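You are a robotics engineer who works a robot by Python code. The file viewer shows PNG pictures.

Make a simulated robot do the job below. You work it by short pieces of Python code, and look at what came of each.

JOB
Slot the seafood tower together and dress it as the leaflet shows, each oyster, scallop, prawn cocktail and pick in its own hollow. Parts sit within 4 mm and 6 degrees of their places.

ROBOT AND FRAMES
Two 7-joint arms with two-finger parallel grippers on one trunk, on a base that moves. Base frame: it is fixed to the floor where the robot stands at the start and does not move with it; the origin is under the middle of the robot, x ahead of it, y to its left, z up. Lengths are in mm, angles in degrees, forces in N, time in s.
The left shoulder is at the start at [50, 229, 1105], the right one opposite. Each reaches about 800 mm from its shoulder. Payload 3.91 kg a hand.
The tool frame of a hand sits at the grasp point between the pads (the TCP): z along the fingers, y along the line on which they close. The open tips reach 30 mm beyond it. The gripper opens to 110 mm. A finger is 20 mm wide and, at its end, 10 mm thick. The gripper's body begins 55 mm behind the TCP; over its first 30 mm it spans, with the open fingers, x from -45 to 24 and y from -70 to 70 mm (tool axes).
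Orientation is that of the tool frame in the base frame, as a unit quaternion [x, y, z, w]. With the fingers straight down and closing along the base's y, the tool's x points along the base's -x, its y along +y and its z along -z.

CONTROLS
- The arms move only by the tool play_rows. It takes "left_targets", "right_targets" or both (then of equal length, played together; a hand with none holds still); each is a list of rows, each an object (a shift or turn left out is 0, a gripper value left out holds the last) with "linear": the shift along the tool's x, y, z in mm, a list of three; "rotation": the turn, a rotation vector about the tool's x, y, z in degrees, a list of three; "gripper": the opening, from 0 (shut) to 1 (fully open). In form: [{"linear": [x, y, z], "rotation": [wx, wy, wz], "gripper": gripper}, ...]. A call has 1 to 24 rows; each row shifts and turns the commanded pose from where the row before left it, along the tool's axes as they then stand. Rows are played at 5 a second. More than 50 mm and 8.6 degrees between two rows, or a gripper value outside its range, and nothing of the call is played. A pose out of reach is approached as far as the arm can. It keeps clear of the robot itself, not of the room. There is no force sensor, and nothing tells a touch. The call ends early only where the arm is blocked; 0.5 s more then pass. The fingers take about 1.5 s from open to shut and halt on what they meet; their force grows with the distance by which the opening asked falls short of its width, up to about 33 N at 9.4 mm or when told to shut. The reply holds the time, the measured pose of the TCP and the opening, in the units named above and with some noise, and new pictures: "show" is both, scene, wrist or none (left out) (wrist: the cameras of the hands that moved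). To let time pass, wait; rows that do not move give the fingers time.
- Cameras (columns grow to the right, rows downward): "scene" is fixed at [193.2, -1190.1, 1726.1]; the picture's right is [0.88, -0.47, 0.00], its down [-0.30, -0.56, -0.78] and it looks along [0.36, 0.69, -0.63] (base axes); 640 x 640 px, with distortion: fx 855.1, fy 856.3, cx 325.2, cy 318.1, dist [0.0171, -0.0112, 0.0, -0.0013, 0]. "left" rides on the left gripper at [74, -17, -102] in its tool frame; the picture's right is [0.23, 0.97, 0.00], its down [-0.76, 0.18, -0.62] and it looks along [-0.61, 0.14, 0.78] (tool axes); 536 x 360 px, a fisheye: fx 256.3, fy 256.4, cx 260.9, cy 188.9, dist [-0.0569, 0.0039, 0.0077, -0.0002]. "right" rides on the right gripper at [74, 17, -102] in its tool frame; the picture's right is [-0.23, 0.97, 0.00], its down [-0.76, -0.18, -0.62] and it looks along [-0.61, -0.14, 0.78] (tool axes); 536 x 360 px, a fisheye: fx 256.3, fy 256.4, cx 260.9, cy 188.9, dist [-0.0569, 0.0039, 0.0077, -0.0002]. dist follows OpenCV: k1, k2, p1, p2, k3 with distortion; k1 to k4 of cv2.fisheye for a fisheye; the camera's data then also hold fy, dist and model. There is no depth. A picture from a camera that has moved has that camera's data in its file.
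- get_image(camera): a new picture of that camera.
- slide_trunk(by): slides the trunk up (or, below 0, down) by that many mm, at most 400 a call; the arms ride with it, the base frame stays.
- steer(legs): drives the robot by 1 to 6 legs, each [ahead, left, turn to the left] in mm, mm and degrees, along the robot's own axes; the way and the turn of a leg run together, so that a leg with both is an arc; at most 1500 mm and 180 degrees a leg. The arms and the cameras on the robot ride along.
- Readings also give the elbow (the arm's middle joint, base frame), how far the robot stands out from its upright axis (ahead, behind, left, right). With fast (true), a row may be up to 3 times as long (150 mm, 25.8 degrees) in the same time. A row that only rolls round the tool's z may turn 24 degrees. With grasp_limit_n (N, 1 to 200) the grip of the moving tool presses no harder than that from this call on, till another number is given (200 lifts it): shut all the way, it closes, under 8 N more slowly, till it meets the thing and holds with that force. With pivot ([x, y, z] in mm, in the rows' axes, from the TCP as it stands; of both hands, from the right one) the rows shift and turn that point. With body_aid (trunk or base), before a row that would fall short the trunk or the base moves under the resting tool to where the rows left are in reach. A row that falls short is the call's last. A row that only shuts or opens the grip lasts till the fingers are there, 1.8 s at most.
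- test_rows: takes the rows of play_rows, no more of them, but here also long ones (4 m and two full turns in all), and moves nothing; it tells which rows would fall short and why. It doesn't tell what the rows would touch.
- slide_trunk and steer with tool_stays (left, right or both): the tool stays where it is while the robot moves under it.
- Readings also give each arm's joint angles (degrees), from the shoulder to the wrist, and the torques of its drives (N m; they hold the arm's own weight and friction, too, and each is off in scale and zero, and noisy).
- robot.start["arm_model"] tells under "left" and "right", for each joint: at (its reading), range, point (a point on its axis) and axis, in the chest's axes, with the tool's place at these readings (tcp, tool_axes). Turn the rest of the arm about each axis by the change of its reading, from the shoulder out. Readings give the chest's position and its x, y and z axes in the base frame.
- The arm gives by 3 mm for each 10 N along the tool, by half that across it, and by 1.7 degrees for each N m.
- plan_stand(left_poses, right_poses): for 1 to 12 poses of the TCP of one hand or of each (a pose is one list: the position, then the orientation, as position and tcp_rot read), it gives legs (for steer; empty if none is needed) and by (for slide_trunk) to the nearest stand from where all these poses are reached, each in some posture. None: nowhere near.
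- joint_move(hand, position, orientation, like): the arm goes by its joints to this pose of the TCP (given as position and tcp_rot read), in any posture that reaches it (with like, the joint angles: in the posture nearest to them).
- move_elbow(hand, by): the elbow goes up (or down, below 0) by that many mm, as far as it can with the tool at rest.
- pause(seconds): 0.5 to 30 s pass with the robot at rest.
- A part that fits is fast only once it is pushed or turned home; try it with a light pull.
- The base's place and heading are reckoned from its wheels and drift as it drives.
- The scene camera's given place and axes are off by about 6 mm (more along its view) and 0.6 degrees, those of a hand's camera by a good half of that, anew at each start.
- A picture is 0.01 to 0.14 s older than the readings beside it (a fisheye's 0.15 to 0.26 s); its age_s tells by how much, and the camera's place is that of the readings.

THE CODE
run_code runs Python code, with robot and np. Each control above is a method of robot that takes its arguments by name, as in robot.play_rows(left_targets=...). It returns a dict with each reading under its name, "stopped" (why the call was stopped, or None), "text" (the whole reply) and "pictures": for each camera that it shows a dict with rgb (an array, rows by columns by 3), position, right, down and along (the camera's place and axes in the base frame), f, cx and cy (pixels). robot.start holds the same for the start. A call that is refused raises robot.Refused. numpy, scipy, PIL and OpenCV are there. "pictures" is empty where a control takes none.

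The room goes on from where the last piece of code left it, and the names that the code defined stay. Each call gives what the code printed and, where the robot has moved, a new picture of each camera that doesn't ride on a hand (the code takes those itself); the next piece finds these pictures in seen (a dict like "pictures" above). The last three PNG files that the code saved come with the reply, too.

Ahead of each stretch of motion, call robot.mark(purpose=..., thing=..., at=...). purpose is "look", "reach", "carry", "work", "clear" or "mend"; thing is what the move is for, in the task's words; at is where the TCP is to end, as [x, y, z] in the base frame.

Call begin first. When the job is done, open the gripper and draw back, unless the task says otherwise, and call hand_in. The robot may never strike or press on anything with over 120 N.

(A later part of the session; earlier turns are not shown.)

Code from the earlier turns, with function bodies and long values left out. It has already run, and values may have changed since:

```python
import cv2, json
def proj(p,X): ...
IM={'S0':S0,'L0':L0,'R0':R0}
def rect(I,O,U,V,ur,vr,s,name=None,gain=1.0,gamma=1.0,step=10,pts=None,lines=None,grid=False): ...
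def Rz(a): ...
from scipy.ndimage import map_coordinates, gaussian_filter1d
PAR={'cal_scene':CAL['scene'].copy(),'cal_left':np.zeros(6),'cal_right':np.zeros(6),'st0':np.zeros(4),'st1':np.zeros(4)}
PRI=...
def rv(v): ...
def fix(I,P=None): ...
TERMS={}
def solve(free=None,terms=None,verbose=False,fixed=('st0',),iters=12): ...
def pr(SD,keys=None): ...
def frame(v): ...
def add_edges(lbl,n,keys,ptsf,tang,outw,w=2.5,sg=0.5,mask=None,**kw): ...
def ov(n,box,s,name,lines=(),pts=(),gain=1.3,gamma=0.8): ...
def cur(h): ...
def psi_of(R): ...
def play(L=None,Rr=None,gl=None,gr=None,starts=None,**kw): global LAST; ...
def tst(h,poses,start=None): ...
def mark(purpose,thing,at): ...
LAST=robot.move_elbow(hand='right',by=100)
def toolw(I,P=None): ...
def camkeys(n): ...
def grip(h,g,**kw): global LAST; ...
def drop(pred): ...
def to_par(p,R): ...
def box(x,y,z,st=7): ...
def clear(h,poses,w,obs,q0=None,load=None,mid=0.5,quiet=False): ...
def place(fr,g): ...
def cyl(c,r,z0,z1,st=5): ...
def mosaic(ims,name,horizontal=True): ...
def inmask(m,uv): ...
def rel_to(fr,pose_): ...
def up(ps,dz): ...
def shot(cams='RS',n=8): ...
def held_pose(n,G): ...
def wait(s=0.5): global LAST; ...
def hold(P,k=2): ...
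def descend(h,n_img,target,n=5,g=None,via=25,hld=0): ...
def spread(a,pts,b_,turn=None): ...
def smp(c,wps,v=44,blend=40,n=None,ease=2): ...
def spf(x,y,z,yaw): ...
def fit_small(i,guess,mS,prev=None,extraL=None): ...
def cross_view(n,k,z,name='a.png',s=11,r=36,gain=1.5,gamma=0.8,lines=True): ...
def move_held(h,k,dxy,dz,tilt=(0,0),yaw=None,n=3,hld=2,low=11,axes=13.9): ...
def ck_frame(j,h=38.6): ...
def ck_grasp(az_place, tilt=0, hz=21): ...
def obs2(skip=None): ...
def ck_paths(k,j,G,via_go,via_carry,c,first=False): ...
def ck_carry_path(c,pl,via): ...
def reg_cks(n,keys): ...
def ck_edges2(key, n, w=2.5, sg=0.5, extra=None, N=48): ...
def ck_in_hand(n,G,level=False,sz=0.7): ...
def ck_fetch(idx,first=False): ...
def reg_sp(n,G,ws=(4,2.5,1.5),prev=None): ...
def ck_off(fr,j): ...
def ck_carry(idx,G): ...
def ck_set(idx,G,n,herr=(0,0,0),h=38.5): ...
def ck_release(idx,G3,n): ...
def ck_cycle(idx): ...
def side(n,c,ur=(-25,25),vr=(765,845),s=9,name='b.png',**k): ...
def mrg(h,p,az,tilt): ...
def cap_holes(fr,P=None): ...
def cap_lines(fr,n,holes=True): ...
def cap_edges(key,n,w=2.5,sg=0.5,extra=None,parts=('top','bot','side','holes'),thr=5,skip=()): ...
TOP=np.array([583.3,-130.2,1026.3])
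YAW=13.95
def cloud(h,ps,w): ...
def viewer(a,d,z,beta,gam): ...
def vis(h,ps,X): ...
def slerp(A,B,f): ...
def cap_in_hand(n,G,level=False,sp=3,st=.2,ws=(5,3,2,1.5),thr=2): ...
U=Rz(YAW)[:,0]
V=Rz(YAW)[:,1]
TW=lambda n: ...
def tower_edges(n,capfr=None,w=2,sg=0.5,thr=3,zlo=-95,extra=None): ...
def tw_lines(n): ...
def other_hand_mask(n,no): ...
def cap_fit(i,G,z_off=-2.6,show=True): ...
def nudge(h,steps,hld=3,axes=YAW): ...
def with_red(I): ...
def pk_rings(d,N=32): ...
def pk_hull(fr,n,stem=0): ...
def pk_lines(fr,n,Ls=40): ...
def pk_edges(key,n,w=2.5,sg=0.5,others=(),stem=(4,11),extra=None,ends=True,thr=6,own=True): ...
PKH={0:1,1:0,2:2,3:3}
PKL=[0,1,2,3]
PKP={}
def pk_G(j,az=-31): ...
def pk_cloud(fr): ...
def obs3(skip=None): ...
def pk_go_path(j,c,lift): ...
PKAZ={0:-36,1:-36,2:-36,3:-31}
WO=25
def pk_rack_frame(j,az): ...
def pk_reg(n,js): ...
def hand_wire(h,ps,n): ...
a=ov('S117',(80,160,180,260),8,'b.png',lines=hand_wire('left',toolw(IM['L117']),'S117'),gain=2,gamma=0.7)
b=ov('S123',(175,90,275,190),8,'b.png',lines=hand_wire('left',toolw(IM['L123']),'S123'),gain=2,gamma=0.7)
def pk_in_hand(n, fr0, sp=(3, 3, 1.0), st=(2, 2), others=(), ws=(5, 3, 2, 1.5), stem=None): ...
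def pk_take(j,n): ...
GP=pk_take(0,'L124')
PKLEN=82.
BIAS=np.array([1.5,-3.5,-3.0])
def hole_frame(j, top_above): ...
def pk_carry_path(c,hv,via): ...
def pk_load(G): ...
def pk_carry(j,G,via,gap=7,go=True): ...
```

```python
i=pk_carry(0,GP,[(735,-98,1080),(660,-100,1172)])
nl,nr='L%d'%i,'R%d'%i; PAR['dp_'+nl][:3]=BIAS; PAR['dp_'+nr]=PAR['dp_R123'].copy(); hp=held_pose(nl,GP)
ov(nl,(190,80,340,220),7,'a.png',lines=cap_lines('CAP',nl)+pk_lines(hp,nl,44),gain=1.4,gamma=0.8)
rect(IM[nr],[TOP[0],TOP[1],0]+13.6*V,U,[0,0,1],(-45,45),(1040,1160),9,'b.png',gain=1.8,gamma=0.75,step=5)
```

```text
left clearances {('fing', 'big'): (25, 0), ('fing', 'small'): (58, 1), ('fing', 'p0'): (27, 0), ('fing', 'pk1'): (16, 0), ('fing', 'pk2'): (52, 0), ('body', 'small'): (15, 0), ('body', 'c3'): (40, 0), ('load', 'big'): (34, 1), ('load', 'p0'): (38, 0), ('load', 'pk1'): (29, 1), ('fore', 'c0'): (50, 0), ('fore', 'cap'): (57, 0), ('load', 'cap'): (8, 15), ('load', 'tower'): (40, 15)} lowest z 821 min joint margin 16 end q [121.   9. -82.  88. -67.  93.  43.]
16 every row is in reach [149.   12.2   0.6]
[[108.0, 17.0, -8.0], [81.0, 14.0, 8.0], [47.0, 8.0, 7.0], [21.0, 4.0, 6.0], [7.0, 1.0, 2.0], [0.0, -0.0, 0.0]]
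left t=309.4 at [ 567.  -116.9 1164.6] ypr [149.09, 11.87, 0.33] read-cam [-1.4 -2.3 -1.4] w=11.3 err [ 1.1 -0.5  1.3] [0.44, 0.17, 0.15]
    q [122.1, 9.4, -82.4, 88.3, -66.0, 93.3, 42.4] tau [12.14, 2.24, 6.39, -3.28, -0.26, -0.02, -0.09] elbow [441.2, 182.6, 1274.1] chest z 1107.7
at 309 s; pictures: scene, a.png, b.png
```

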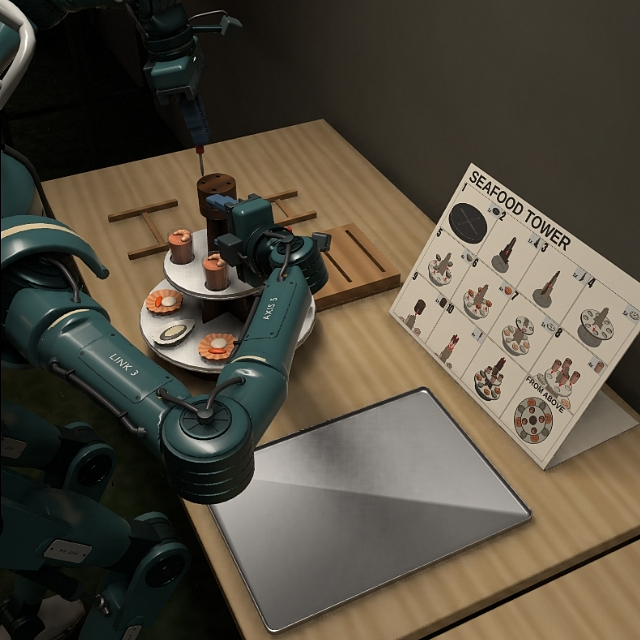

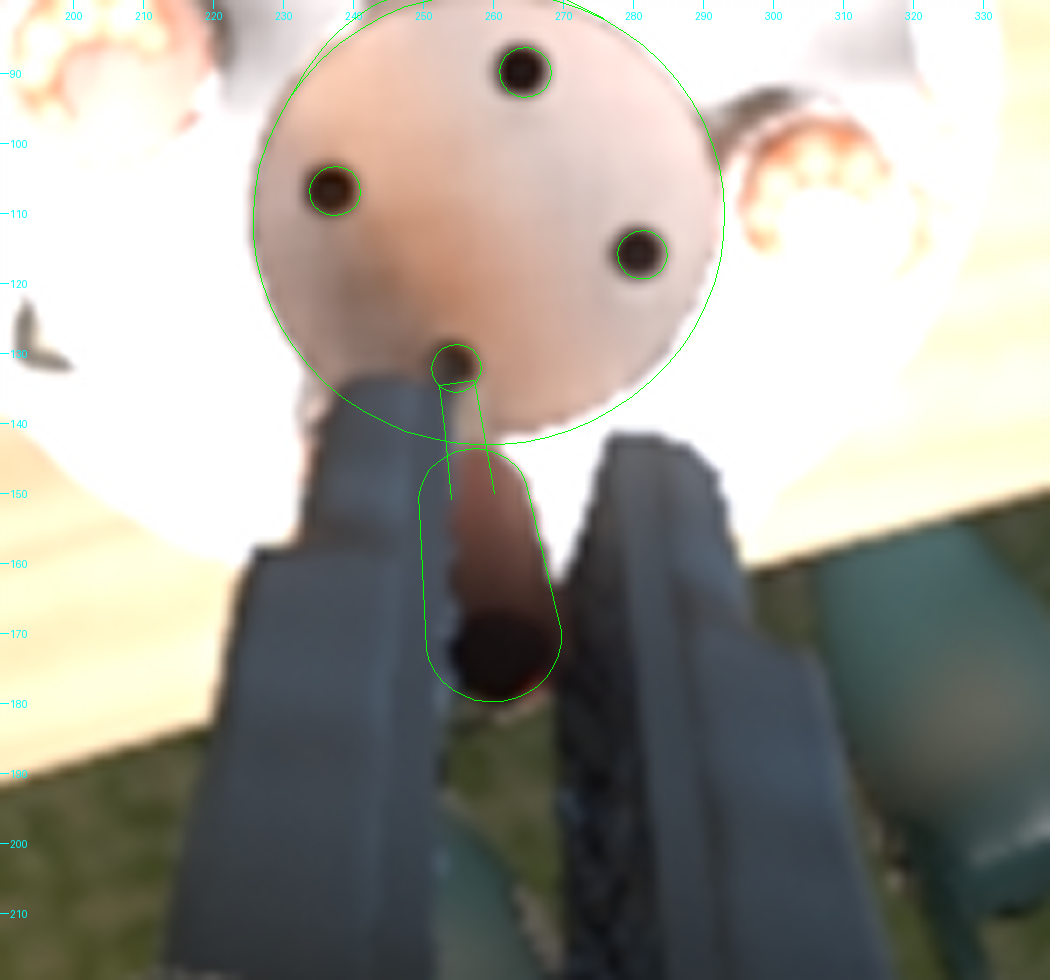

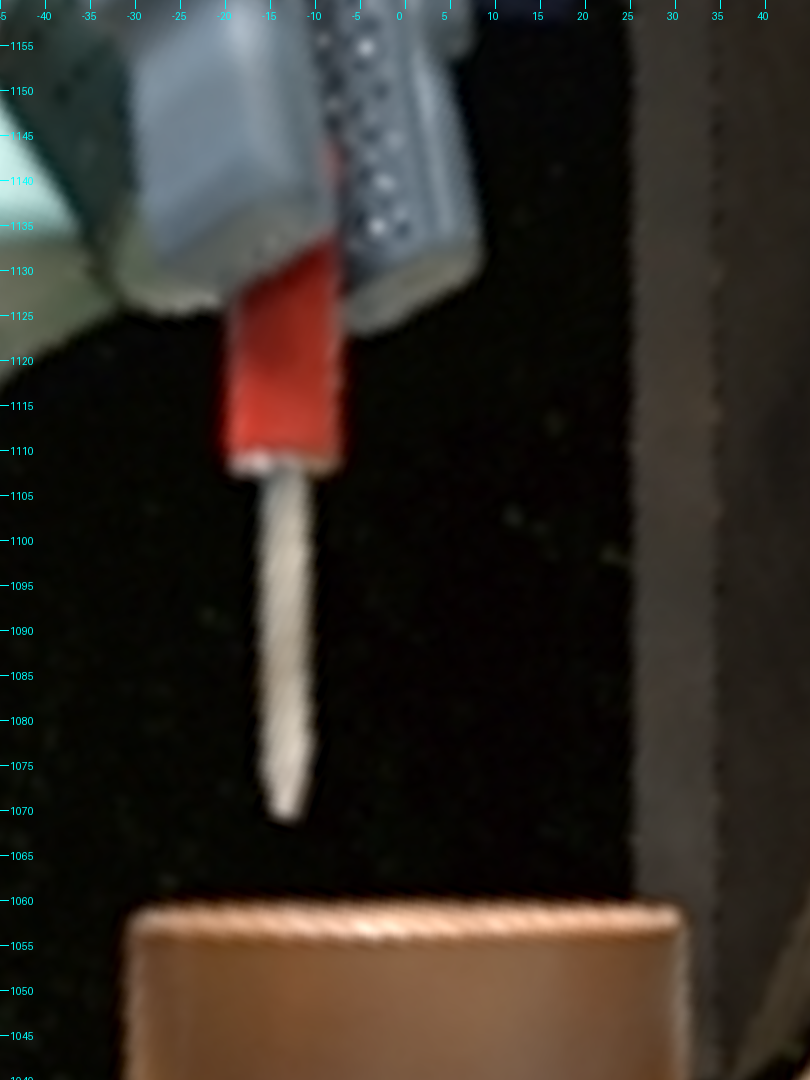

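```python
PKLEN=77.6
def fingers_mask(n,no,grow=3):
    F=fix(IM[n]); p,R=toolw(IM[no]); w=IM[no]['width']; m=np.zeros(IM[n]['rgb'].shape[:2],np.uint8)
    for s_ in (-1,1):
        for bx in (box((-10,10),(w/2,w/2+10),(8,30),6),box((-10,10),(w/2,w/2+15),(-55,8),6)): cv2.fillConvexPoly(m,cv2.convexHull(np.round(proj(F,p+(bx*[1,s_,1])@R.T)).astype(np.int32)),1)
    return cv2.dilate(m,np.ones((grow,grow),np.uint8))
def picks_mask(n,frs,grow=3):
    F=fix(IM[n]); m=np.zeros(IM[n]['rgb'].shape[:2],np.uint8)
    for fr in frs:
        for X in (cyl((0,0),5.7,-38,0),cyl((0,0),2.3,-54,-38)): cv2.fillConvexPoly(m,cv2.convexHull(np.round(proj(F,fr[0]+X@fr[1].T)).astype(np.int32)),1)
    return cv2.dilate(m,np.ones((grow,grow),np.uint8))
def stem_centre(key,n,zs,w=5,sg=0.3):
    # centre line of the bright stem against the dark room
    I=IM[n]; F=fix(I); p,R=frame(PAR[key]); l=np.cross(R[:,2],F['position']-p); l/=np.linalg.norm(l); ts=np.arange(-w-3,w+3.01,0.25); M=[]; Z_=[]; g=np.asarray(I['rgb'],np.float32)[...,1]
    for z in zs:
        a=p-R[:,2]*z; uv=np.vstack([proj(F,a+R[:,2]*dz+ts[:,None]*l) for dz in (-1,0,1)]); v=map_coordinates(g,[uv[:,1],uv[:,0]],order=1).reshape(3,-1).mean(0)
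        j=np.argmax(np.where(np.abs(ts)<=w,gaussian_filter1d(v,4),0)); s=np.abs(ts-ts[j])<=4; bg=max(v[s][0],v[s][-1]); wv=np.clip(v-bg-0.25*(v[j]-bg),0,None)*s
        if v[j]-bg>35: M.append(proj(F,a+l*(wv@ts)/wv.sum())[0]); Z_.append(z)
    TERMS.pop(('edge',key+'c',n),None)
    if not M: return 0
    M=np.array(M); Z_=np.array(Z_)[:,None]; nr=proj(F,p-R[:,2]*Z_+l)-proj(F,p-R[:,2]*Z_); nr/=np.linalg.norm(nr,axis=1)[:,None]
    def f(P):
        p,R=frame(P[key]); return ((proj(fix(IM[n],P),p-R[:,2]*Z_)-M)*nr).sum(1)/sg
    TERMS[('edge',key+'c',n)]=(camkeys(n)+[key],f); return len(M)
def pk_fit(i,G,hole,show=True,free=False,dpl=None):
    nl,nr='L%d'%i,'R%d'%i; k='PW%d'%i; sk=[hole]+[PKH[x] for x in PKP]
    PAR['dp_'+nl]=np.r_[BIAS,0,0,0] if dpl is None else dpl.copy(); PRI['dp_'+nl]=(np.r_[BIAS,0,0,0],np.array([3,3,3,.2,.2,.2]))
    PAR['dp_'+nr]=PAR['dp_R123'].copy(); PRI['dp_'+nr]=(PAR['dp_R123'].copy(),np.array([2,1,2,.2,.2,.2]))
    for w in (5,3,2,1.5):
        hp=held_pose(nl,G); ml=picks_mask(nl,list(PKP.values())+[hp],5); mr=picks_mask(nr,list(PKP.values())+[hp],3)
        c_=[cap_edges('CAP',nl,w=w,thr=3,parts=('top',) if w>2.5 else ('top','holes'),skip=sk,extra=lambda uv,X:~inmask(ml,uv)),cap_edges('CAP',nr,w=min(w,3),thr=2,parts=('top','bot','side'),extra=lambda uv,X:~inmask(mr,uv))]
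        solve(free=['dp_'+nl,'dp_'+nr],terms=lambda l:l[2] in (nl,nr))
    PAR[k]=to_par(*held_pose(nl,G)); PRI[k]=(PAR[k].copy(),np.array([9,9,9,9,9,.001]))
    def tie(P):
        p,R=toolw(IM[nl],P); a,A=frame(P[k]); a0,A0=-G[1].T@G[0],G[1].T[:,2]
        return np.r_[(R.T@(a-p)-a0)/([1.5,.5,1.2] if not free else [4,4,6]),np.degrees(R.T@A[:,2]-A0)[:2]/([1.5,.6] if not free else [4,4])]
    TERMS[('tie',k,nl)]=([k,'dp_'+nl],tie)
    for rep,w in enumerate((4,3,2,1.5,1.5)):
        fr=frame(PAR[k]); fm=fingers_mask(nr,nl)|picks_mask(nr,[f for f in PKP.values() if np.linalg.norm(f[0][:2]-fix(IM[nr])['position'][:2])<np.linalg.norm(fr[0][:2]-fix(IM[nr])['position'][:2])-5]); fl=fingers_mask(nl,nl,1)
        zs=np.arange(42,PKLEN-4,4.); zs=zs[fr[0][2]-zs>PAR['CAP'][2]+5]
        c2=[pk_edges(k,nl,w=min(w,2),stem=None,own=False,extra=lambda uv,X:~inmask(fl,uv)),pk_edges(k,nr,w=w,stem=None,ends=False,extra=lambda uv,X:~inmask(fm,uv)),stem_centre(k,nr,zs)]
        # height: lower end of the red handle in the side picture
        I=IM[nr]; F=fix(I); e=F['position']-fr[0]; e-=fr[1][:,2]*(e@fr[1][:,2]); e/=np.linalg.norm(e); old=I.get('spl'); I['spl']=with_red(I); l_=np.cross(fr[1][:,2],e); off=np.array([e*np.sqrt(5.5**2-s*s)+l_*s for s in (-3,0,3)])
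        def fb(P,off=off):
            a,A=frame(P[k]); return a-A[:,2]*P['pkdim'][1]+off
        c2.append(int(add_edges(k+'b',nr,[k],fb,np.tile(l_,(3,1)),np.tile(-fr[1][:,2],(3,1)),w=w+1,sg=0.5,pol=-1,mode='max',thr=6))); I['spl']=old
        SD=solve(free=[k,'dp_'+nl,'dp_'+nr],terms=lambda l:l[2] in (nl,nr),verbose=rep==4)
    drop(lambda l:l[2] in (nl,nr)); print(c_,c2); pr(SD)
    a,A=frame(PAR[k]); tip=a-PKLEN*A[:,2]; H_=cap_holes(frame(PAR['CAP']))[hole]; d=Rz(YAW).T@(tip-H_); at=Rz(YAW).T@(a+A[:,2]*(H_[2]-a[2])/A[2,2]-H_); tl=np.degrees(Rz(YAW).T@A[:,2])[:2]
    print('tip from hole (u,v,z)',d.round(2).tolist(),'axis at cap top',at[:2].round(2).tolist(),'lean (u,v) deg',tl.round(2).tolist())
    if show:
        ov(nl,(190,70,340,220),6,'a.png',lines=cap_lines('CAP',nl)+pk_lines(k,nl,PKLEN-38.1),gain=1.3,gamma=0.8)
        ov(nr,(90,10,260,110),8,'b.png',lines=cap_lines('CAP',nr,False)+pk_lines(k,nr,PKLEN-38.1),gain=1.6,gamma=0.75)
    return k,d,rel_to((a,A),toolw(IM[nl]))
k,d,GP2=pk_fit(i,GP,PKH[0])
```

```text
[{'top': 35, 'holes': 24}, {'top': 21, 'bot': 23, 'side': 24}] [[7, 3], [8], 8, 3]
PW126 [567.33, -120.91, 1146.45, 0.86, 0.17, 0.12] +- [0.34, 0.39, 0.29, 0.53, 0.35, 0.0]
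dp_L126 [0.71, -3.86, -4.56, -0.04, 0.07, -0.01] +- [0.33, 0.36, 0.51, 0.19, 0.18, 0.18]
dp_R126 [-1.58, 2.77, -2.49, -0.44, -0.54, 0.06] +- [0.4, 0.37, 0.36, 0.16, 0.14, 0.19]
tip from hole (u,v,z) [-0.01, 0.22, 10.26] axis at cap top [-0.01, 0.38] lean (u,v) deg [-0.04, -0.88]
at 309 s; pictures: a.png, b.png
```

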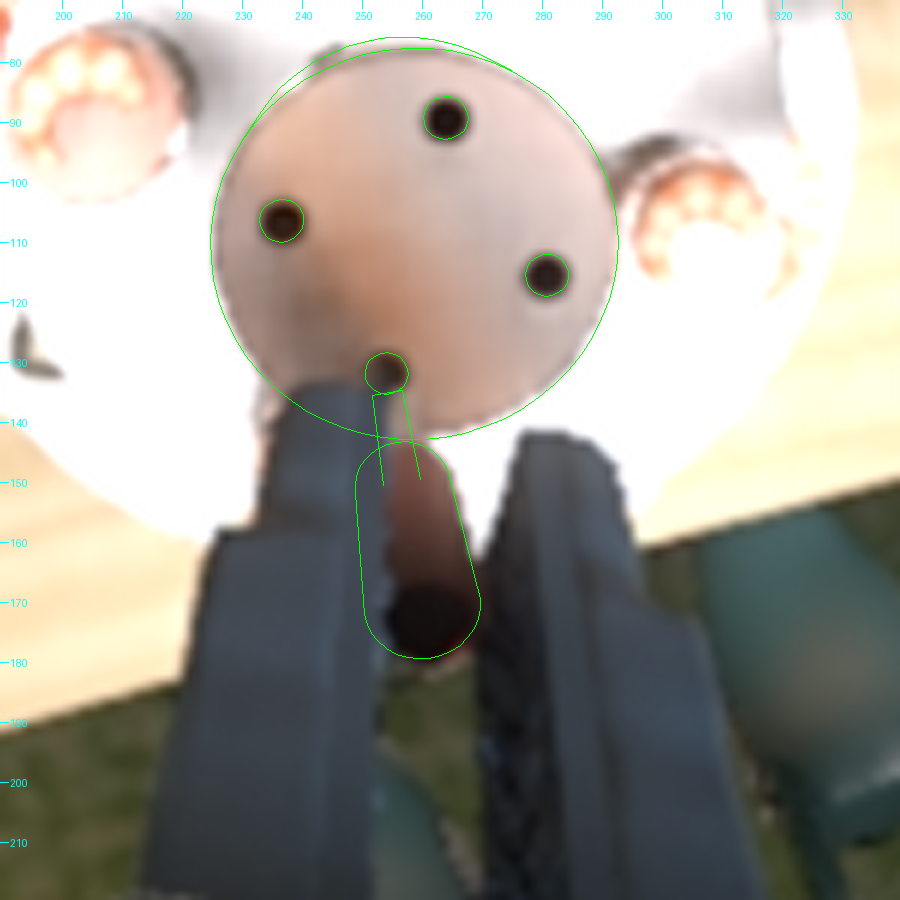

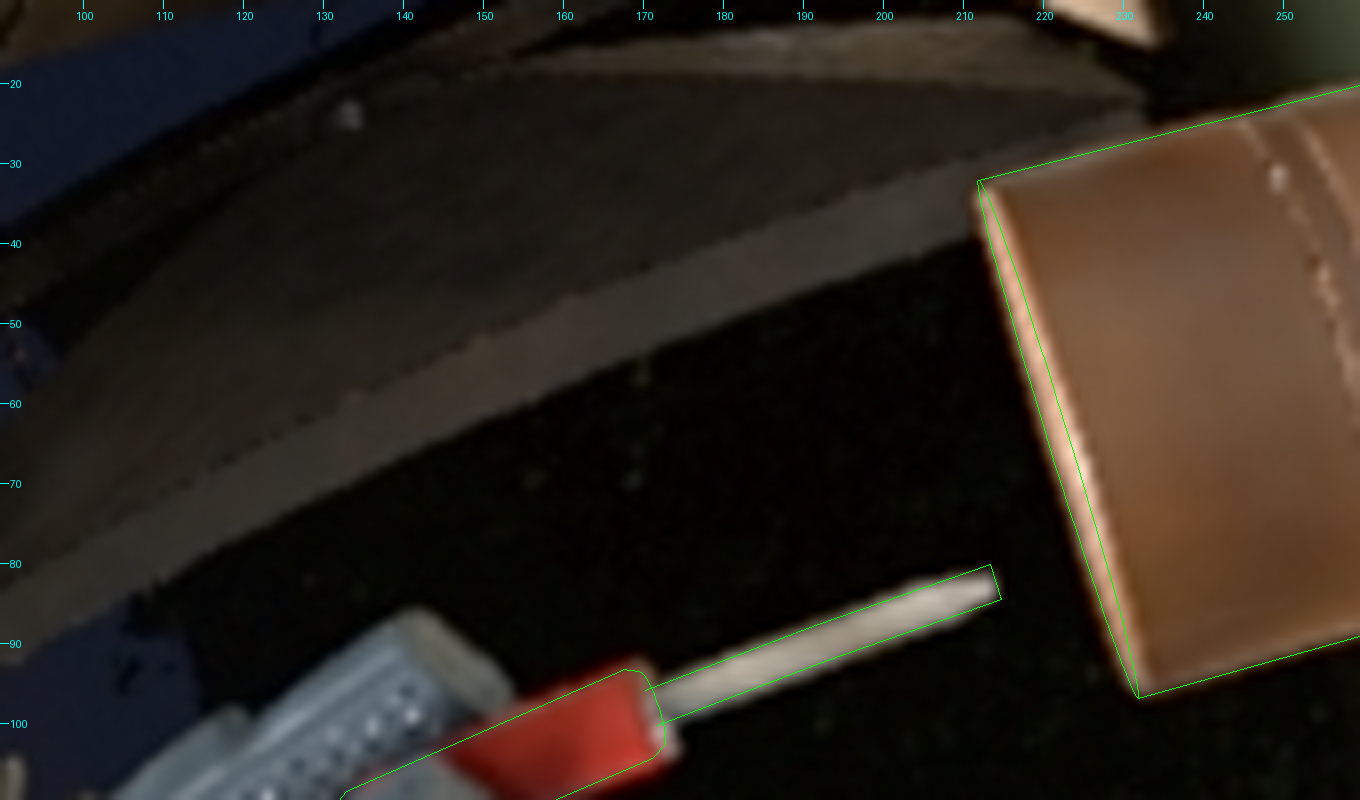

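```python
nudge('left',[(0,0.1,-3),(0,0.2,-8),(0,0.2,-12),(0,0.2,-16)],hld=2)
j=i; i=shot('LR',12); k,d,GP3=pk_fit(i,GP2,PKH[0],dpl=PAR['dp_L%d'%j])
```

```text
left t=310.7 at [ 566.  -118.8 1149.5] ypr [149.13, 12.02, 0.45] read-cam [-0.2  0.9 -0.5] w=11.3 err [-1.  -2.2  0.9] [-0.18, -0.07, 0.01]
    q [120.9, 9.8, -83.2, 90.3, -67.0, 91.8, 43.4] tau [12.44, 2.55, 6.37, -3.14, -0.29, 0.0, -0.07] elbow [441.1, 187.1, 1268.5] chest z 1107.7
[{'top': 34, 'holes': 24}, {'top': 21, 'bot': 24, 'side': 24}] [[7, 4], [7], 7, 3]
PW127 [567.39, -121.13, 1132.41, 0.79, 0.19, 0.21] +- [0.32, 0.35, 0.28, 0.51, 0.36, 0.0]
dp_L127 [1.66, -1.97, -3.35, -0.03, 0.07, 0.04] +- [0.29, 0.31, 0.48, 0.19, 0.18, 0.17]
dp_R127 [-1.57, 2.86, -2.34, -0.5, -0.53, 0.06] +- [0.4, 0.37, 0.36, 0.16, 0.14, 0.19]
tip from hole (u,v,z) [-0.06, -0.08, -3.78] axis at cap top [-0.06, -0.14] lean (u,v) deg [-0.0, -0.82]
at 311 s; pictures: scene, a.png, b.png
```

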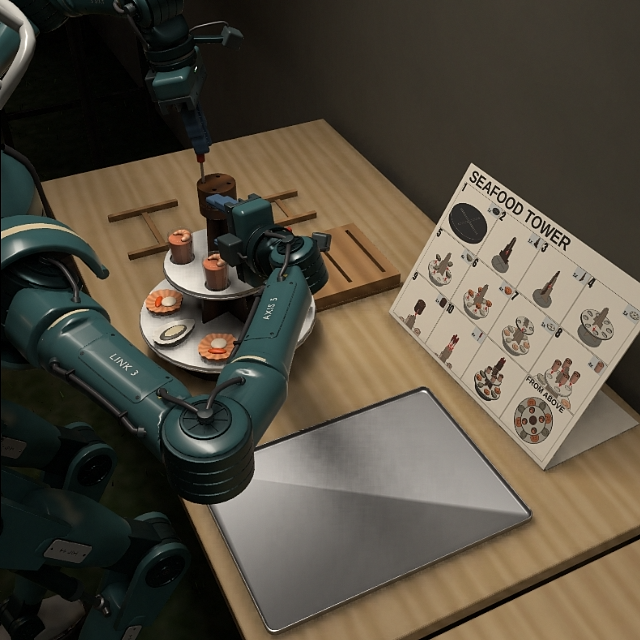

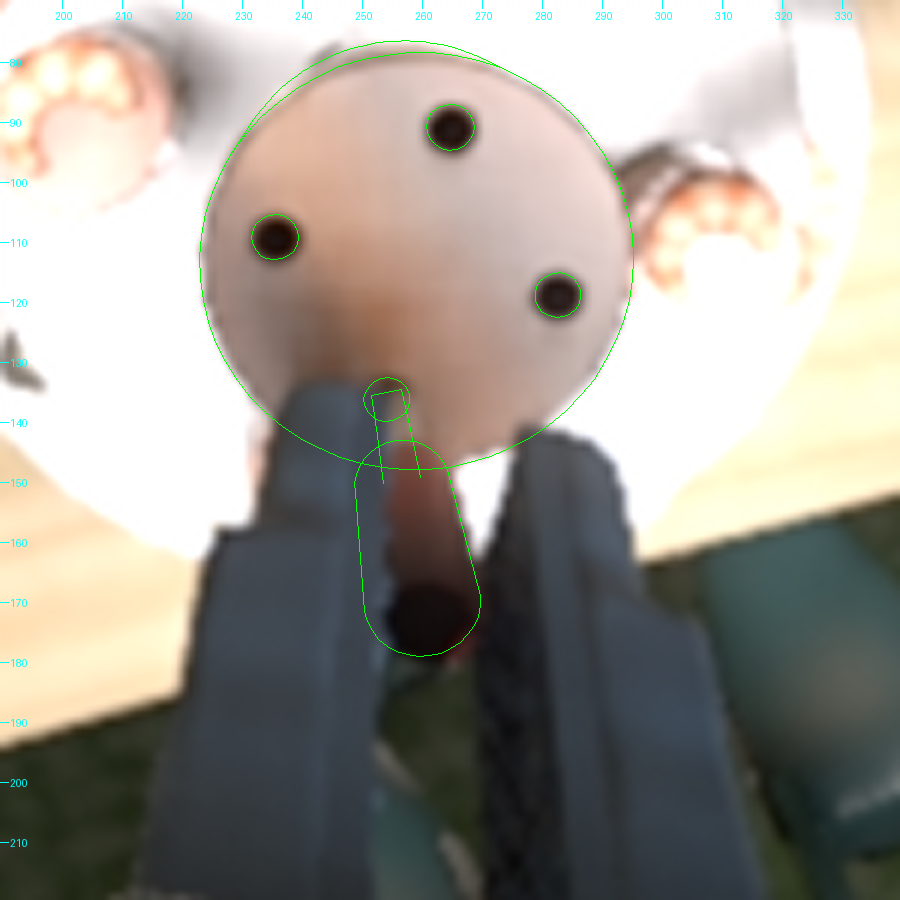

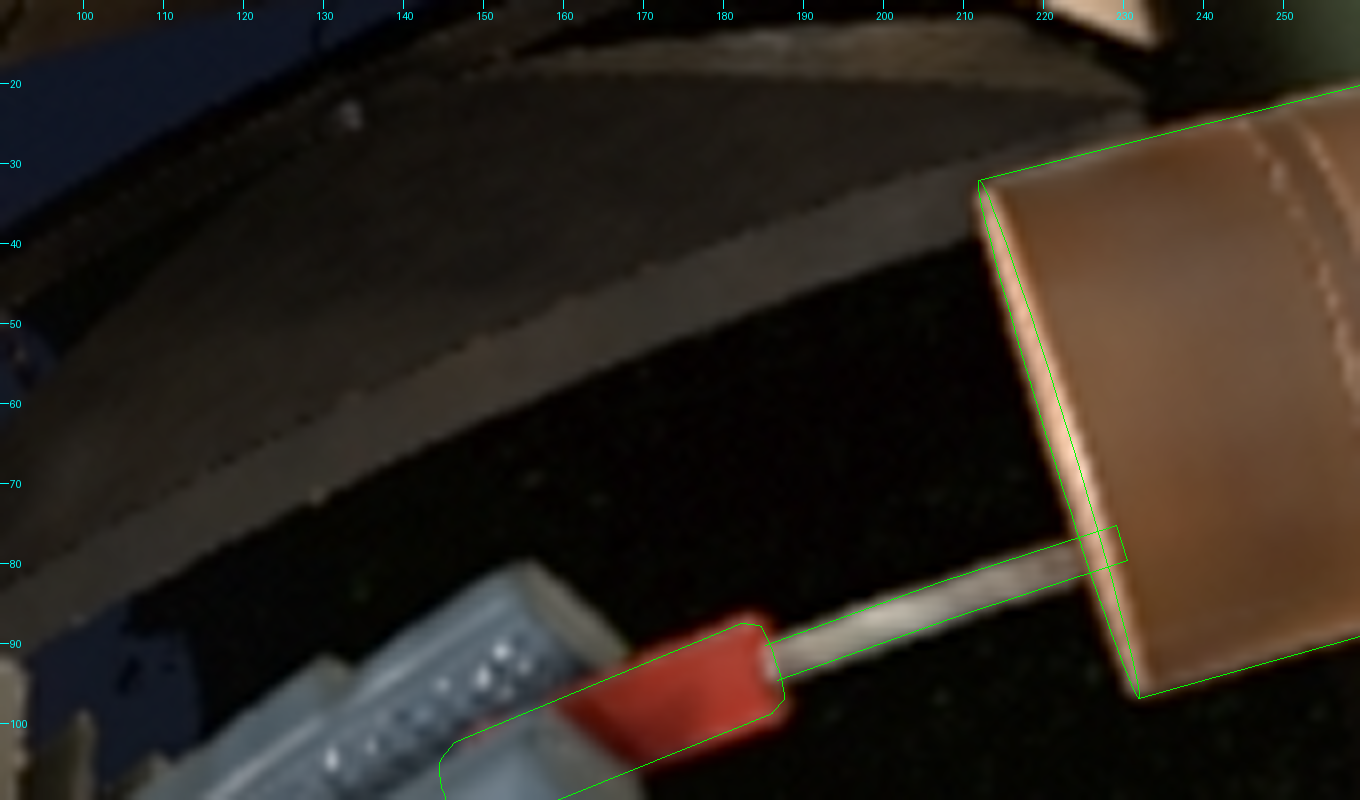

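```python
nudge('left',[(0,0,-5),(0,0.1,-11),(0,0.2,-17),(0,0.3,-21),(0,0.3,-22.8)],hld=2)
j=i; i=shot('LR',12); k,d,GP3=pk_fit(i,GP2,PKH[0],dpl=PAR['dp_L%d'%j])
```

```text
left t=312.2 at [ 565.7 -117.8 1126.3] ypr [149.1, 12.03, 0.39] read-cam [-1.7 -1.  -1.9] w=11.3 err [-0.2  0.7 -0.3] [0.05, -0.04, -0.02]
    q [119.1, 10.5, -84.5, 93.7, -68.8, 89.3, 45.1] tau [11.62, 2.17, 5.7, -2.59, -0.19, -0.01, -0.04] elbow [445.8, 192.2, 1259.6] chest z 1107.7
[{'top': 33, 'holes': 24}, {'top': 20, 'bot': 24, 'side': 24}] [[7, 4], [8], 2, 3]
PW128 [566.9, -121.12, 1109.75, 0.75, 0.84, -0.21] +- [0.31, 0.31, 0.28, 0.53, 0.5, 0.0]
dp_L128 [1.03, -2.9, -3.08, -0.03, 0.03, -0.35] +- [0.23, 0.24, 0.41, 0.2, 0.19, 0.17]
dp_R128 [-0.67, 2.69, -2.64, -0.31, -0.53, 0.03] +- [0.4, 0.37, 0.37, 0.16, 0.15, 0.19]
tip from hole (u,v,z) [-1.39, 0.2, -26.44] axis at cap top [-1.1, -0.23] lean (u,v) deg [0.63, -0.93]
at 312 s; pictures: scene, a.png, b.png
```

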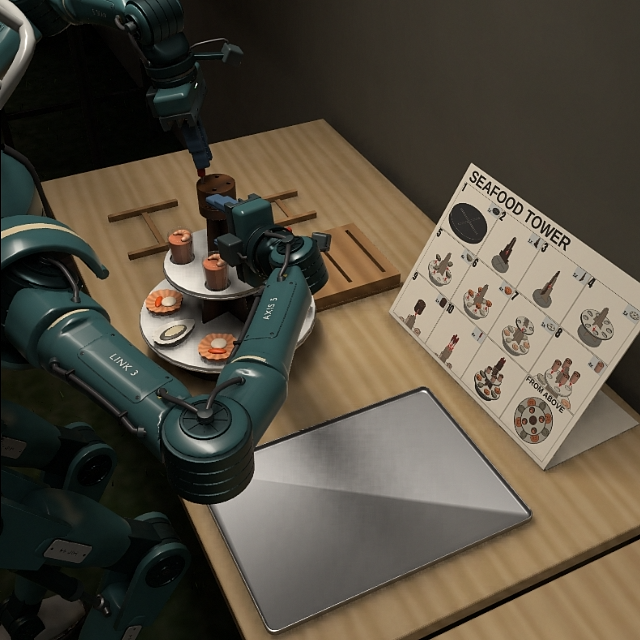

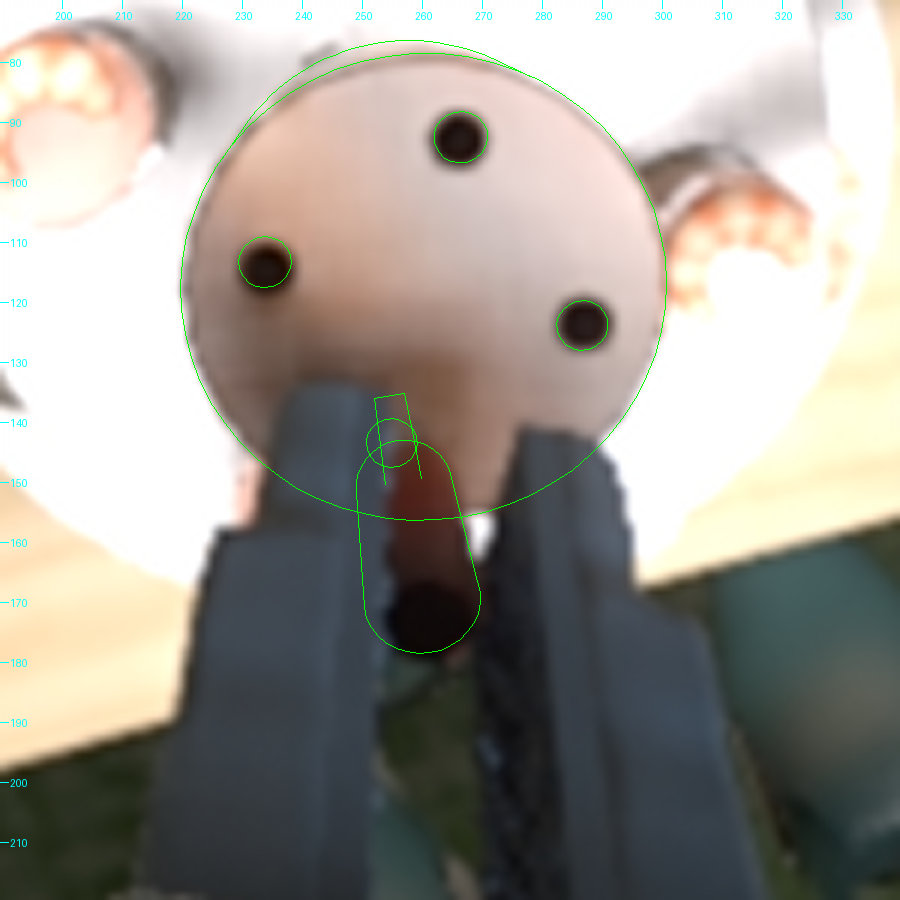

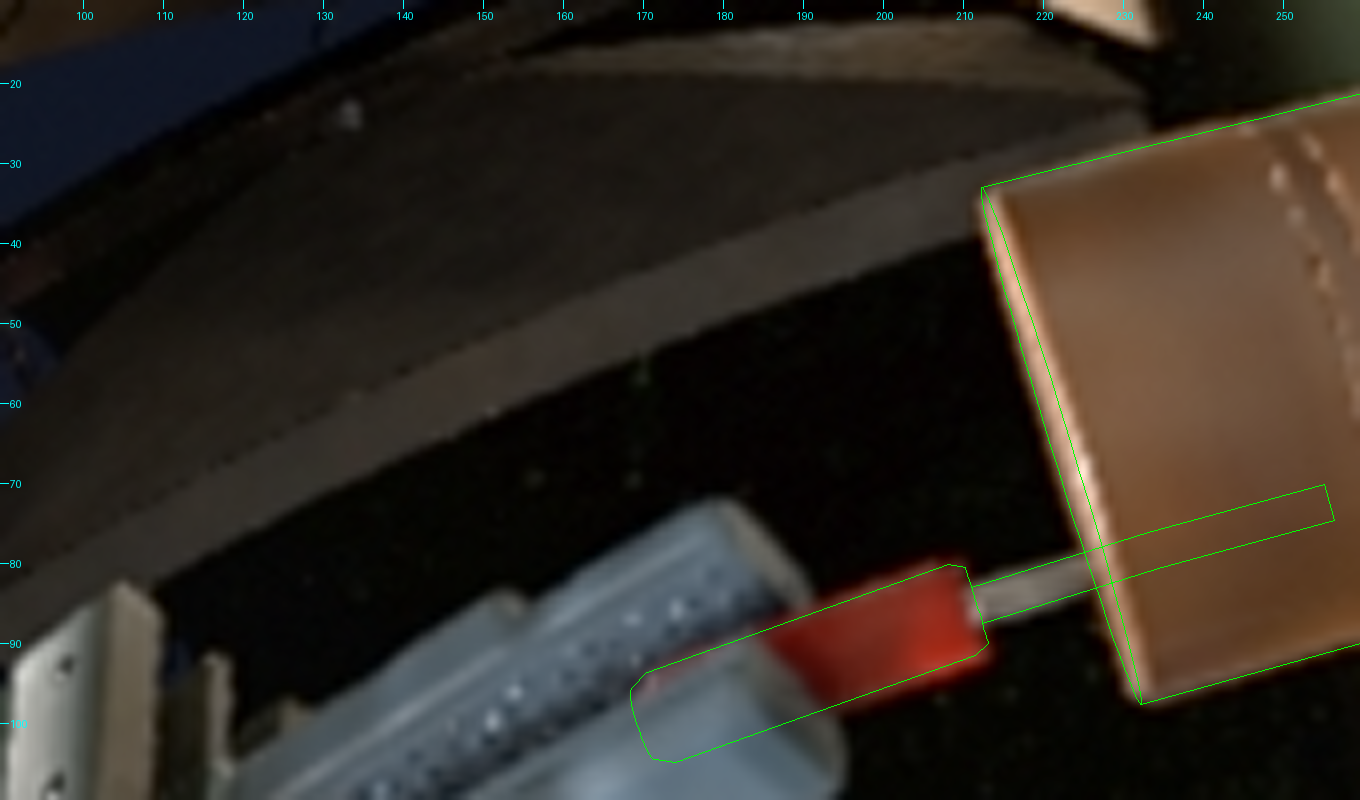

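```python
def pk_release(jp,G,i0,w=20):
    mark('clear','pick',cur('left')[0]+[0,0,40]); grip('left',w/110); wait(0.5)
    i=shot('LR',12); k,d,_=pk_fit(i,G,PKH[jp],dpl=PAR['dp_L%d'%i0],free=True); PKP[jp]=frame(PAR[k]); return i
i=pk_release(0,GP3,i)
```

```text
left t=312.9 at [ 565.3 -118.1 1124. ] ypr [149.06, 11.94, 0.49] read-cam [ 1.1 -0.3  0.2] w=20.4
    q [118.9, 10.5, -84.6, 93.7, -69.0, 89.2, 45.1] tau [13.23, 2.16, 6.44, -3.05, -0.35, -0.01, -0.03] elbow [448.0, 189.9, 1257.6] chest z 1107.7
[{'top': 29, 'holes': 24}, {'top': 19, 'bot': 22, 'side': 24}] [[2, 7], [8], 2, 3]
PW129 [568.24, -121.14, 1110.76, -0.63, -0.85, -0.27] +- [0.33, 0.36, 0.28, 0.9, 0.51, 0.0]
dp_L129 [2.21, -2.41, -3.32, -0.0, -0.0, -0.36] +- [0.23, 0.23, 0.47, 0.2, 0.19, 0.17]
dp_R129 [-0.85, 3.32, -2.62, -0.39, -0.55, 0.04] +- [0.4, 0.37, 0.36, 0.16, 0.15, 0.19]
tip from hole (u,v,z) [1.66, -2.52, -25.43] axis at cap top [1.37, -2.15] lean (u,v) deg [-0.67, 0.82]
at 313 s; pictures: scene, a.png, b.png
```

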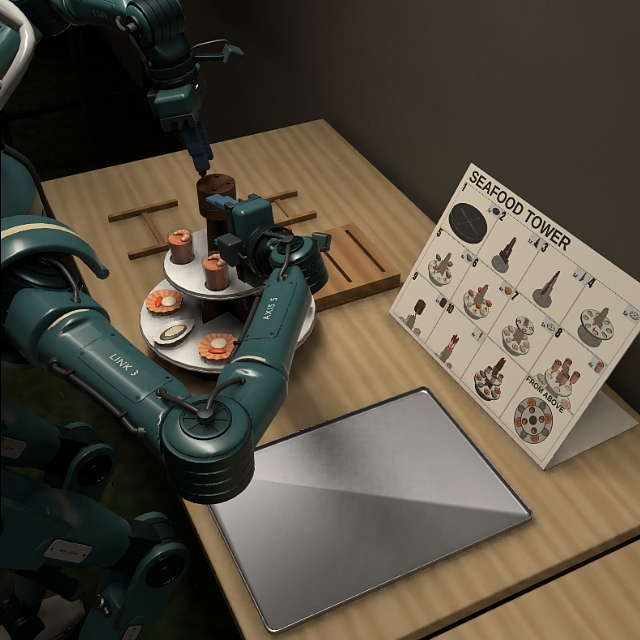

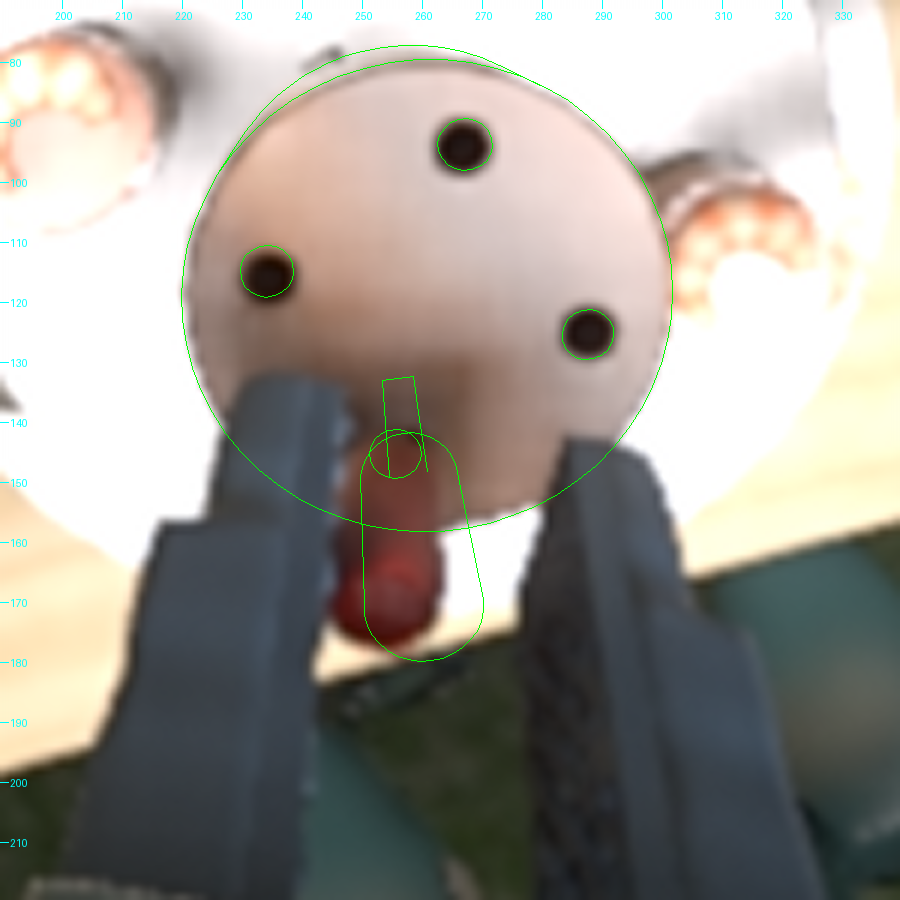

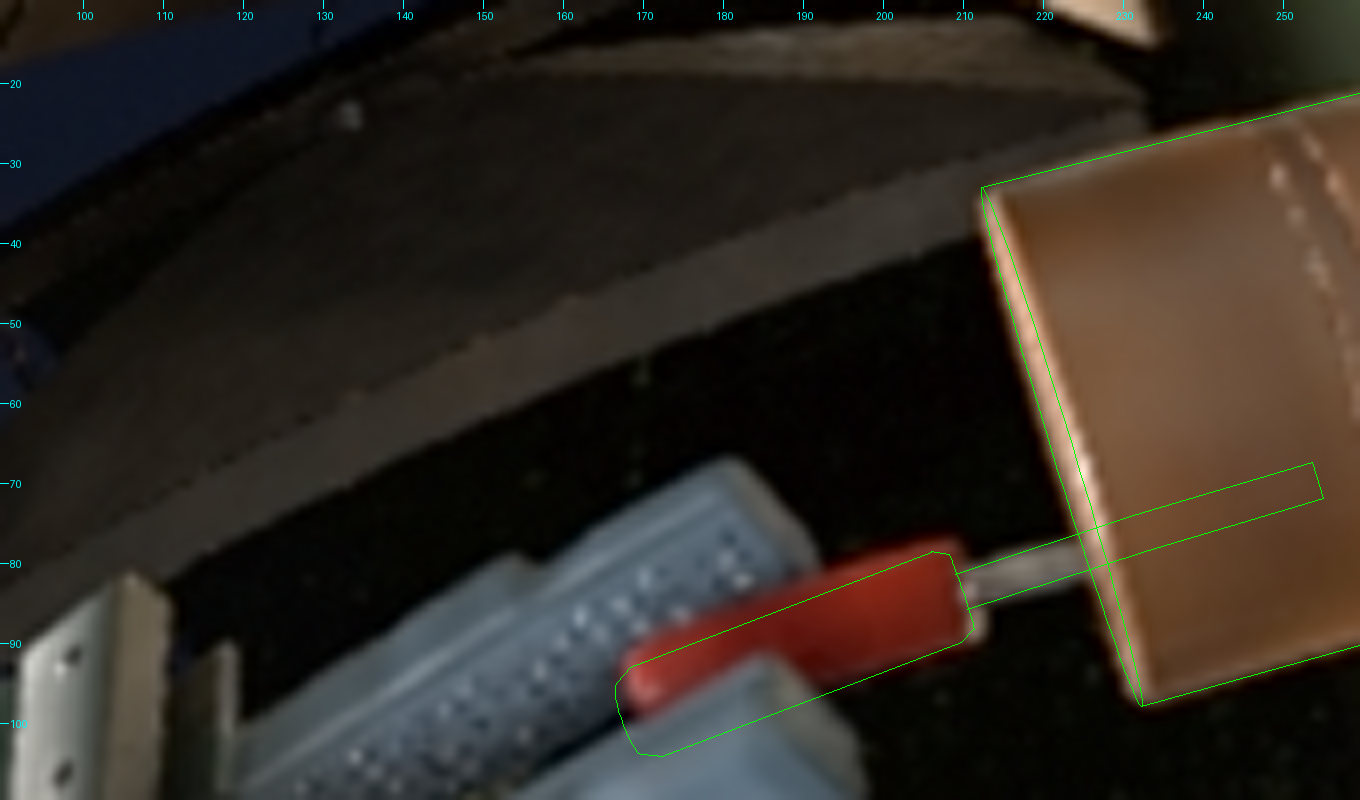

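```python
PKP[0]=(hole_frame(PKH[0],51.3)[0]+[2.5,3,0],rv(np.array([-2.6,2.2,0])))
def pk_go(j,go=True):
    c=cur('left'); gp=place(pk_rack_frame(j,PKAZ[j]),pk_G(j)); l=up(c,42); y=gp[0][1]
    P=smp(c,[l]+spread(l,[(670,c[0][1]+0.5*(y-c[0][1]),1140),(752,y-2,1020)],up(gp,62))+[up(gp,32)],v=38,blend=28,ease=2)
    Pb=[(p+BIAS,R) for p,R in P[1:4]]+P[4:]; qs,b_=clear('left',Pb+[gp],WO,obs3(j),mid=0); t=tst('left',P+[gp],c); print(len(P),t,[(p[0]-c[0]).round().tolist() for p in P[:5]])
    if not go: return
    assert t=='every row is in reach' and min(v[0] for k_,v in b_.items() if k_[1][:2] not in('pk','in'))>=12 and min(v[0] for v in b_.values())>=3
    mark('reach','pick',gp[0]); r=play(L=hold(P),gl=[None]*3+[WO/110]*len(P),starts={'left':c})
    if r['stopped']: return
    i=shot('LR'); n='L%d'%i; pk_reg(n,PKL)
    ov(n,(100,60,380,230),4,'a.png',lines=sum([pk_lines('pk%d'%x,n,14) for x in PKL],[]),gain=1.2,gamma=0.9)
    nr='R%d'%i; PAR['dp_'+nr]=PAR['dp_R123'].copy(); rect(IM[nr],[TOP[0],TOP[1],0],U,[0,0,1],(-45,45),(1000,1120),7,'b.png',gain=1.8,gamma=0.75,step=5)
    return n
n=pk_go(1)
```

```text
left clearances {('fing', 'in0'): (16, 0), ('fing', 'cap'): (57, 2), ('fing', 'pk2'): (9, 13), ('body', 'small'): (23, 13), ('fing', 'big'): (27, 13), ('fing', 'p0'): (24, 13), ('fing', 'pk3'): (44, 13), ('body', 'c0'): (54, 13), ('fing', 'rack'): (34, 13)} lowest z 813 min joint margin 21 end q [  86.   -2. -101.   46.  -86.   70.    2.]
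14 every row is in reach [[0.0, -0.0, 12.0], [2.0, 0.0, 35.0], [31.0, 8.0, 34.0], [65.0, 18.0, 26.0], [100.0, 27.0, 16.0]]
left t=316.6 at [769.2 -60.1 879.2] ypr [144.07, 10.45, 0.0] read-cam [-0.8 -0.5 -2.4] w=25.2 err [0.6 0.6 3.4] [-0.27, -0.36, 0.07]
    q [88.8, -1.0, -98.1, 48.2, -85.9, 72.7, 3.1] tau [18.63, 0.6, 5.5, -0.49, -0.09, -0.06, -0.06] elbow [495.6, 135.4, 1098.8] chest z 1107.7
[[20, 10], [0, 0], [20, 10]] dp_L130 [2.87, -1.85, -2.16, -0.11, -0.1, -0.15] +- [0.24, 0.17, 0.4, 0.13, 0.14, 0.11]
at 317 s; pictures: scene, a.png, b.png
```

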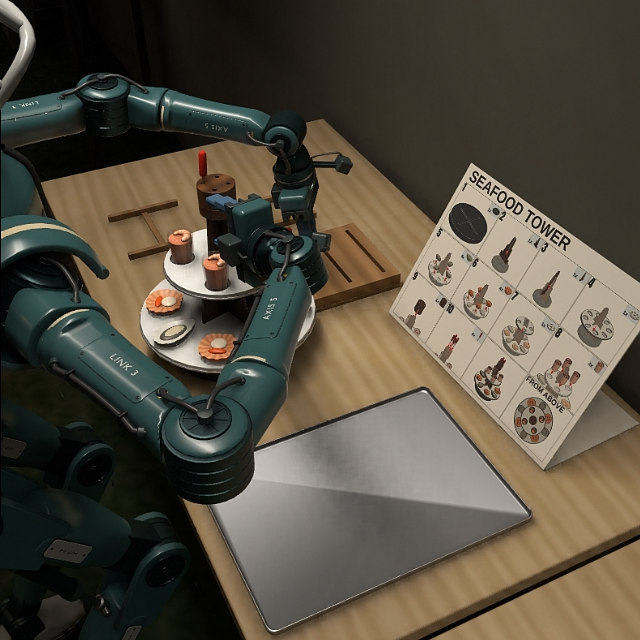

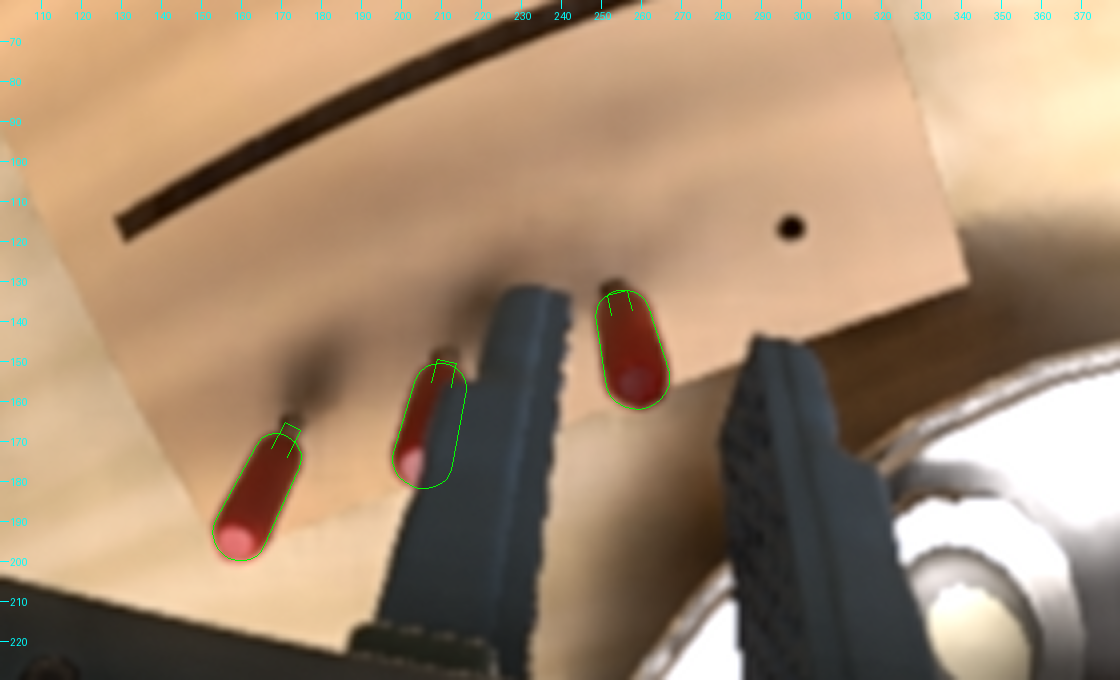

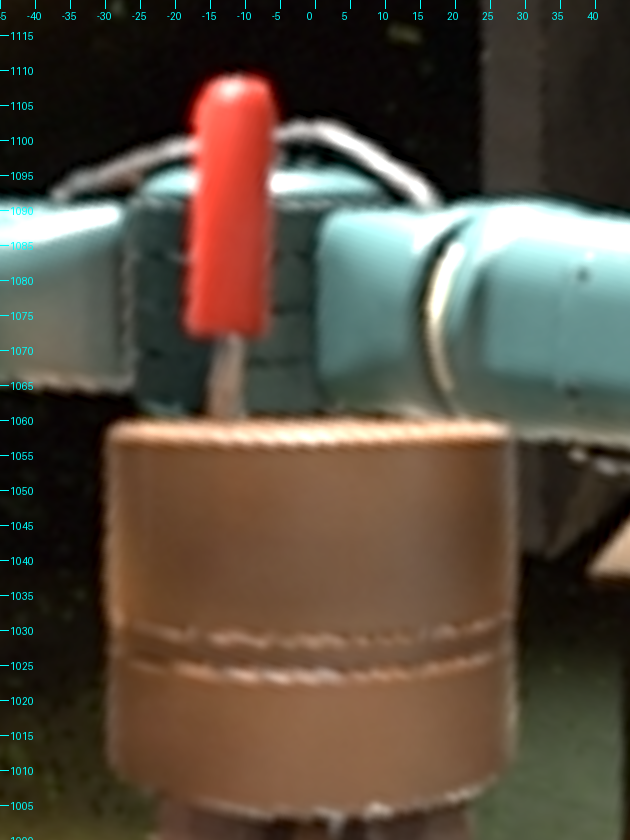

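```python
GP=pk_take(1,n)
assert GP is not None and 9<LAST['left_gripper_width']<13.5
i=pk_carry(1,GP,[(742,-66,1075),(672,-88,1166)],gap=7)
k,d,GP2=pk_fit(i,GP,PKH[1])
```

```text
left t=317.8 at [768.8 -59.3 844.8] ypr [144.0, 9.92, -0.15] read-cam [-1.  -0.3 -1.1] w=25.2 err [ 2.2 -1.2 -2.4] [-0.01, 0.06, -0.16]
    q [85.6, -2.2, -99.6, 45.9, -87.2, 70.3, 2.3] tau [18.13, 0.59, 4.91, -0.76, -0.28, -0.14, -0.05] elbow [498.1, 128.1, 1080.3] chest z 1107.7
left t=319.4 at [768.9 -58.9 844.8] ypr [144.01, 9.95, -0.21] read-cam [-1.  -0.2 -1.1] w=10.9
    q [85.6, -2.1, -99.6, 45.9, -87.3, 70.3, 2.4] tau [18.0, -0.27, 5.1, -0.84, -0.12, -0.1, -0.05] elbow [498.1, 128.1, 1080.3] chest z 1107.7
[[10, 8], [11, 5]] dp_L131 [2.97, -1.56, -2.05, -0.07, -0.1, -0.17] +- [0.33, 0.37, 0.7, 0.13, 0.14, 0.13]
  big ('pads', 'PHL131', 'L131') [1.6 6.3]
  big ('edge', 'PHL131s', 'L131') 1.8
L131 [12, 8] pick [769.82, -61.99, 831.75, 3.17, 0.25, -5.03] sd [0.39, 0.18, 0.67, 0.42, 0.56, 0.0] top in tool [-2.1, 1.2, 9.5] axis in tool [0.205, 0.044, -0.978]
left clearances {('fing', 'big'): (36, 0), ('fing', 'p0'): (33, 0), ('fing', 'pk2'): (16, 0), ('fing', 'pk3'): (52, 0), ('body', 'small'): (25, 0), ('body', 'c0'): (55, 0), ('load', 'big'): (45, 0), ('load', 'p0'): (50, 0), ('load', 'pk2'): (29, 1), ('fing', 'in0'): (16, 14), ('load', 'cap'): (7, 14), ('load', 'tower'): (41, 14), ('load', 'in0'): (14, 14)} lowest z 820 min joint margin 19 end q [118.   9. -82.  84. -68.  94.  38.]
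15 every row is in reach [149.3  11.8   2.6]
[[103.0, 28.0, -21.0], [80.0, 21.0, 4.0], [48.0, 12.0, 8.0], [22.0, 6.0, 6.0], [7.0, 2.0, 3.0], [-0.0, -0.0, 0.0]]
left t=323.8 at [ 592.4 -108.1 1156.2] ypr [149.7, 11.53, 2.53] read-cam [-0.2 -0.7  0.1] w=10.9 err [-0.5  0.4  0.3] [0.19, 0.22, 0.36]
    q [119.9, 9.9, -83.8, 84.1, -66.2, 92.5, 37.8] tau [13.8, 2.23, 5.82, -2.77, -0.32, -0.2, -0.03] elbow [446.1, 186.5, 1266.4] chest z 1110.2
[{'top': 27, 'holes': 12}, {'top': 20, 'bot': 23, 'side': 24}] [[3, 4], [8], 8, 3]
PW132 [593.62, -111.15, 1143.9, -0.32, 1.11, 0.1] +- [0.34, 0.49, 0.3, 0.62, 0.34, 0.0]
dp_L132 [3.5, -2.21, 0.52, -0.09, 0.17, -0.21] +- [0.36, 0.38, 0.8, 0.19, 0.18, 0.19]
dp_R132 [-0.93, 3.13, -2.7, -0.35, -0.63, 0.03] +- [0.4, 0.37, 0.36, 0.16, 0.14, 0.19]
tip from hole (u,v,z) [-0.93, 1.96, 7.71] axis at cap top [-1.09, 1.96] lean (u,v) deg [1.16, 0.04]
at 324 s; pictures: scene, a.png, b.png
```

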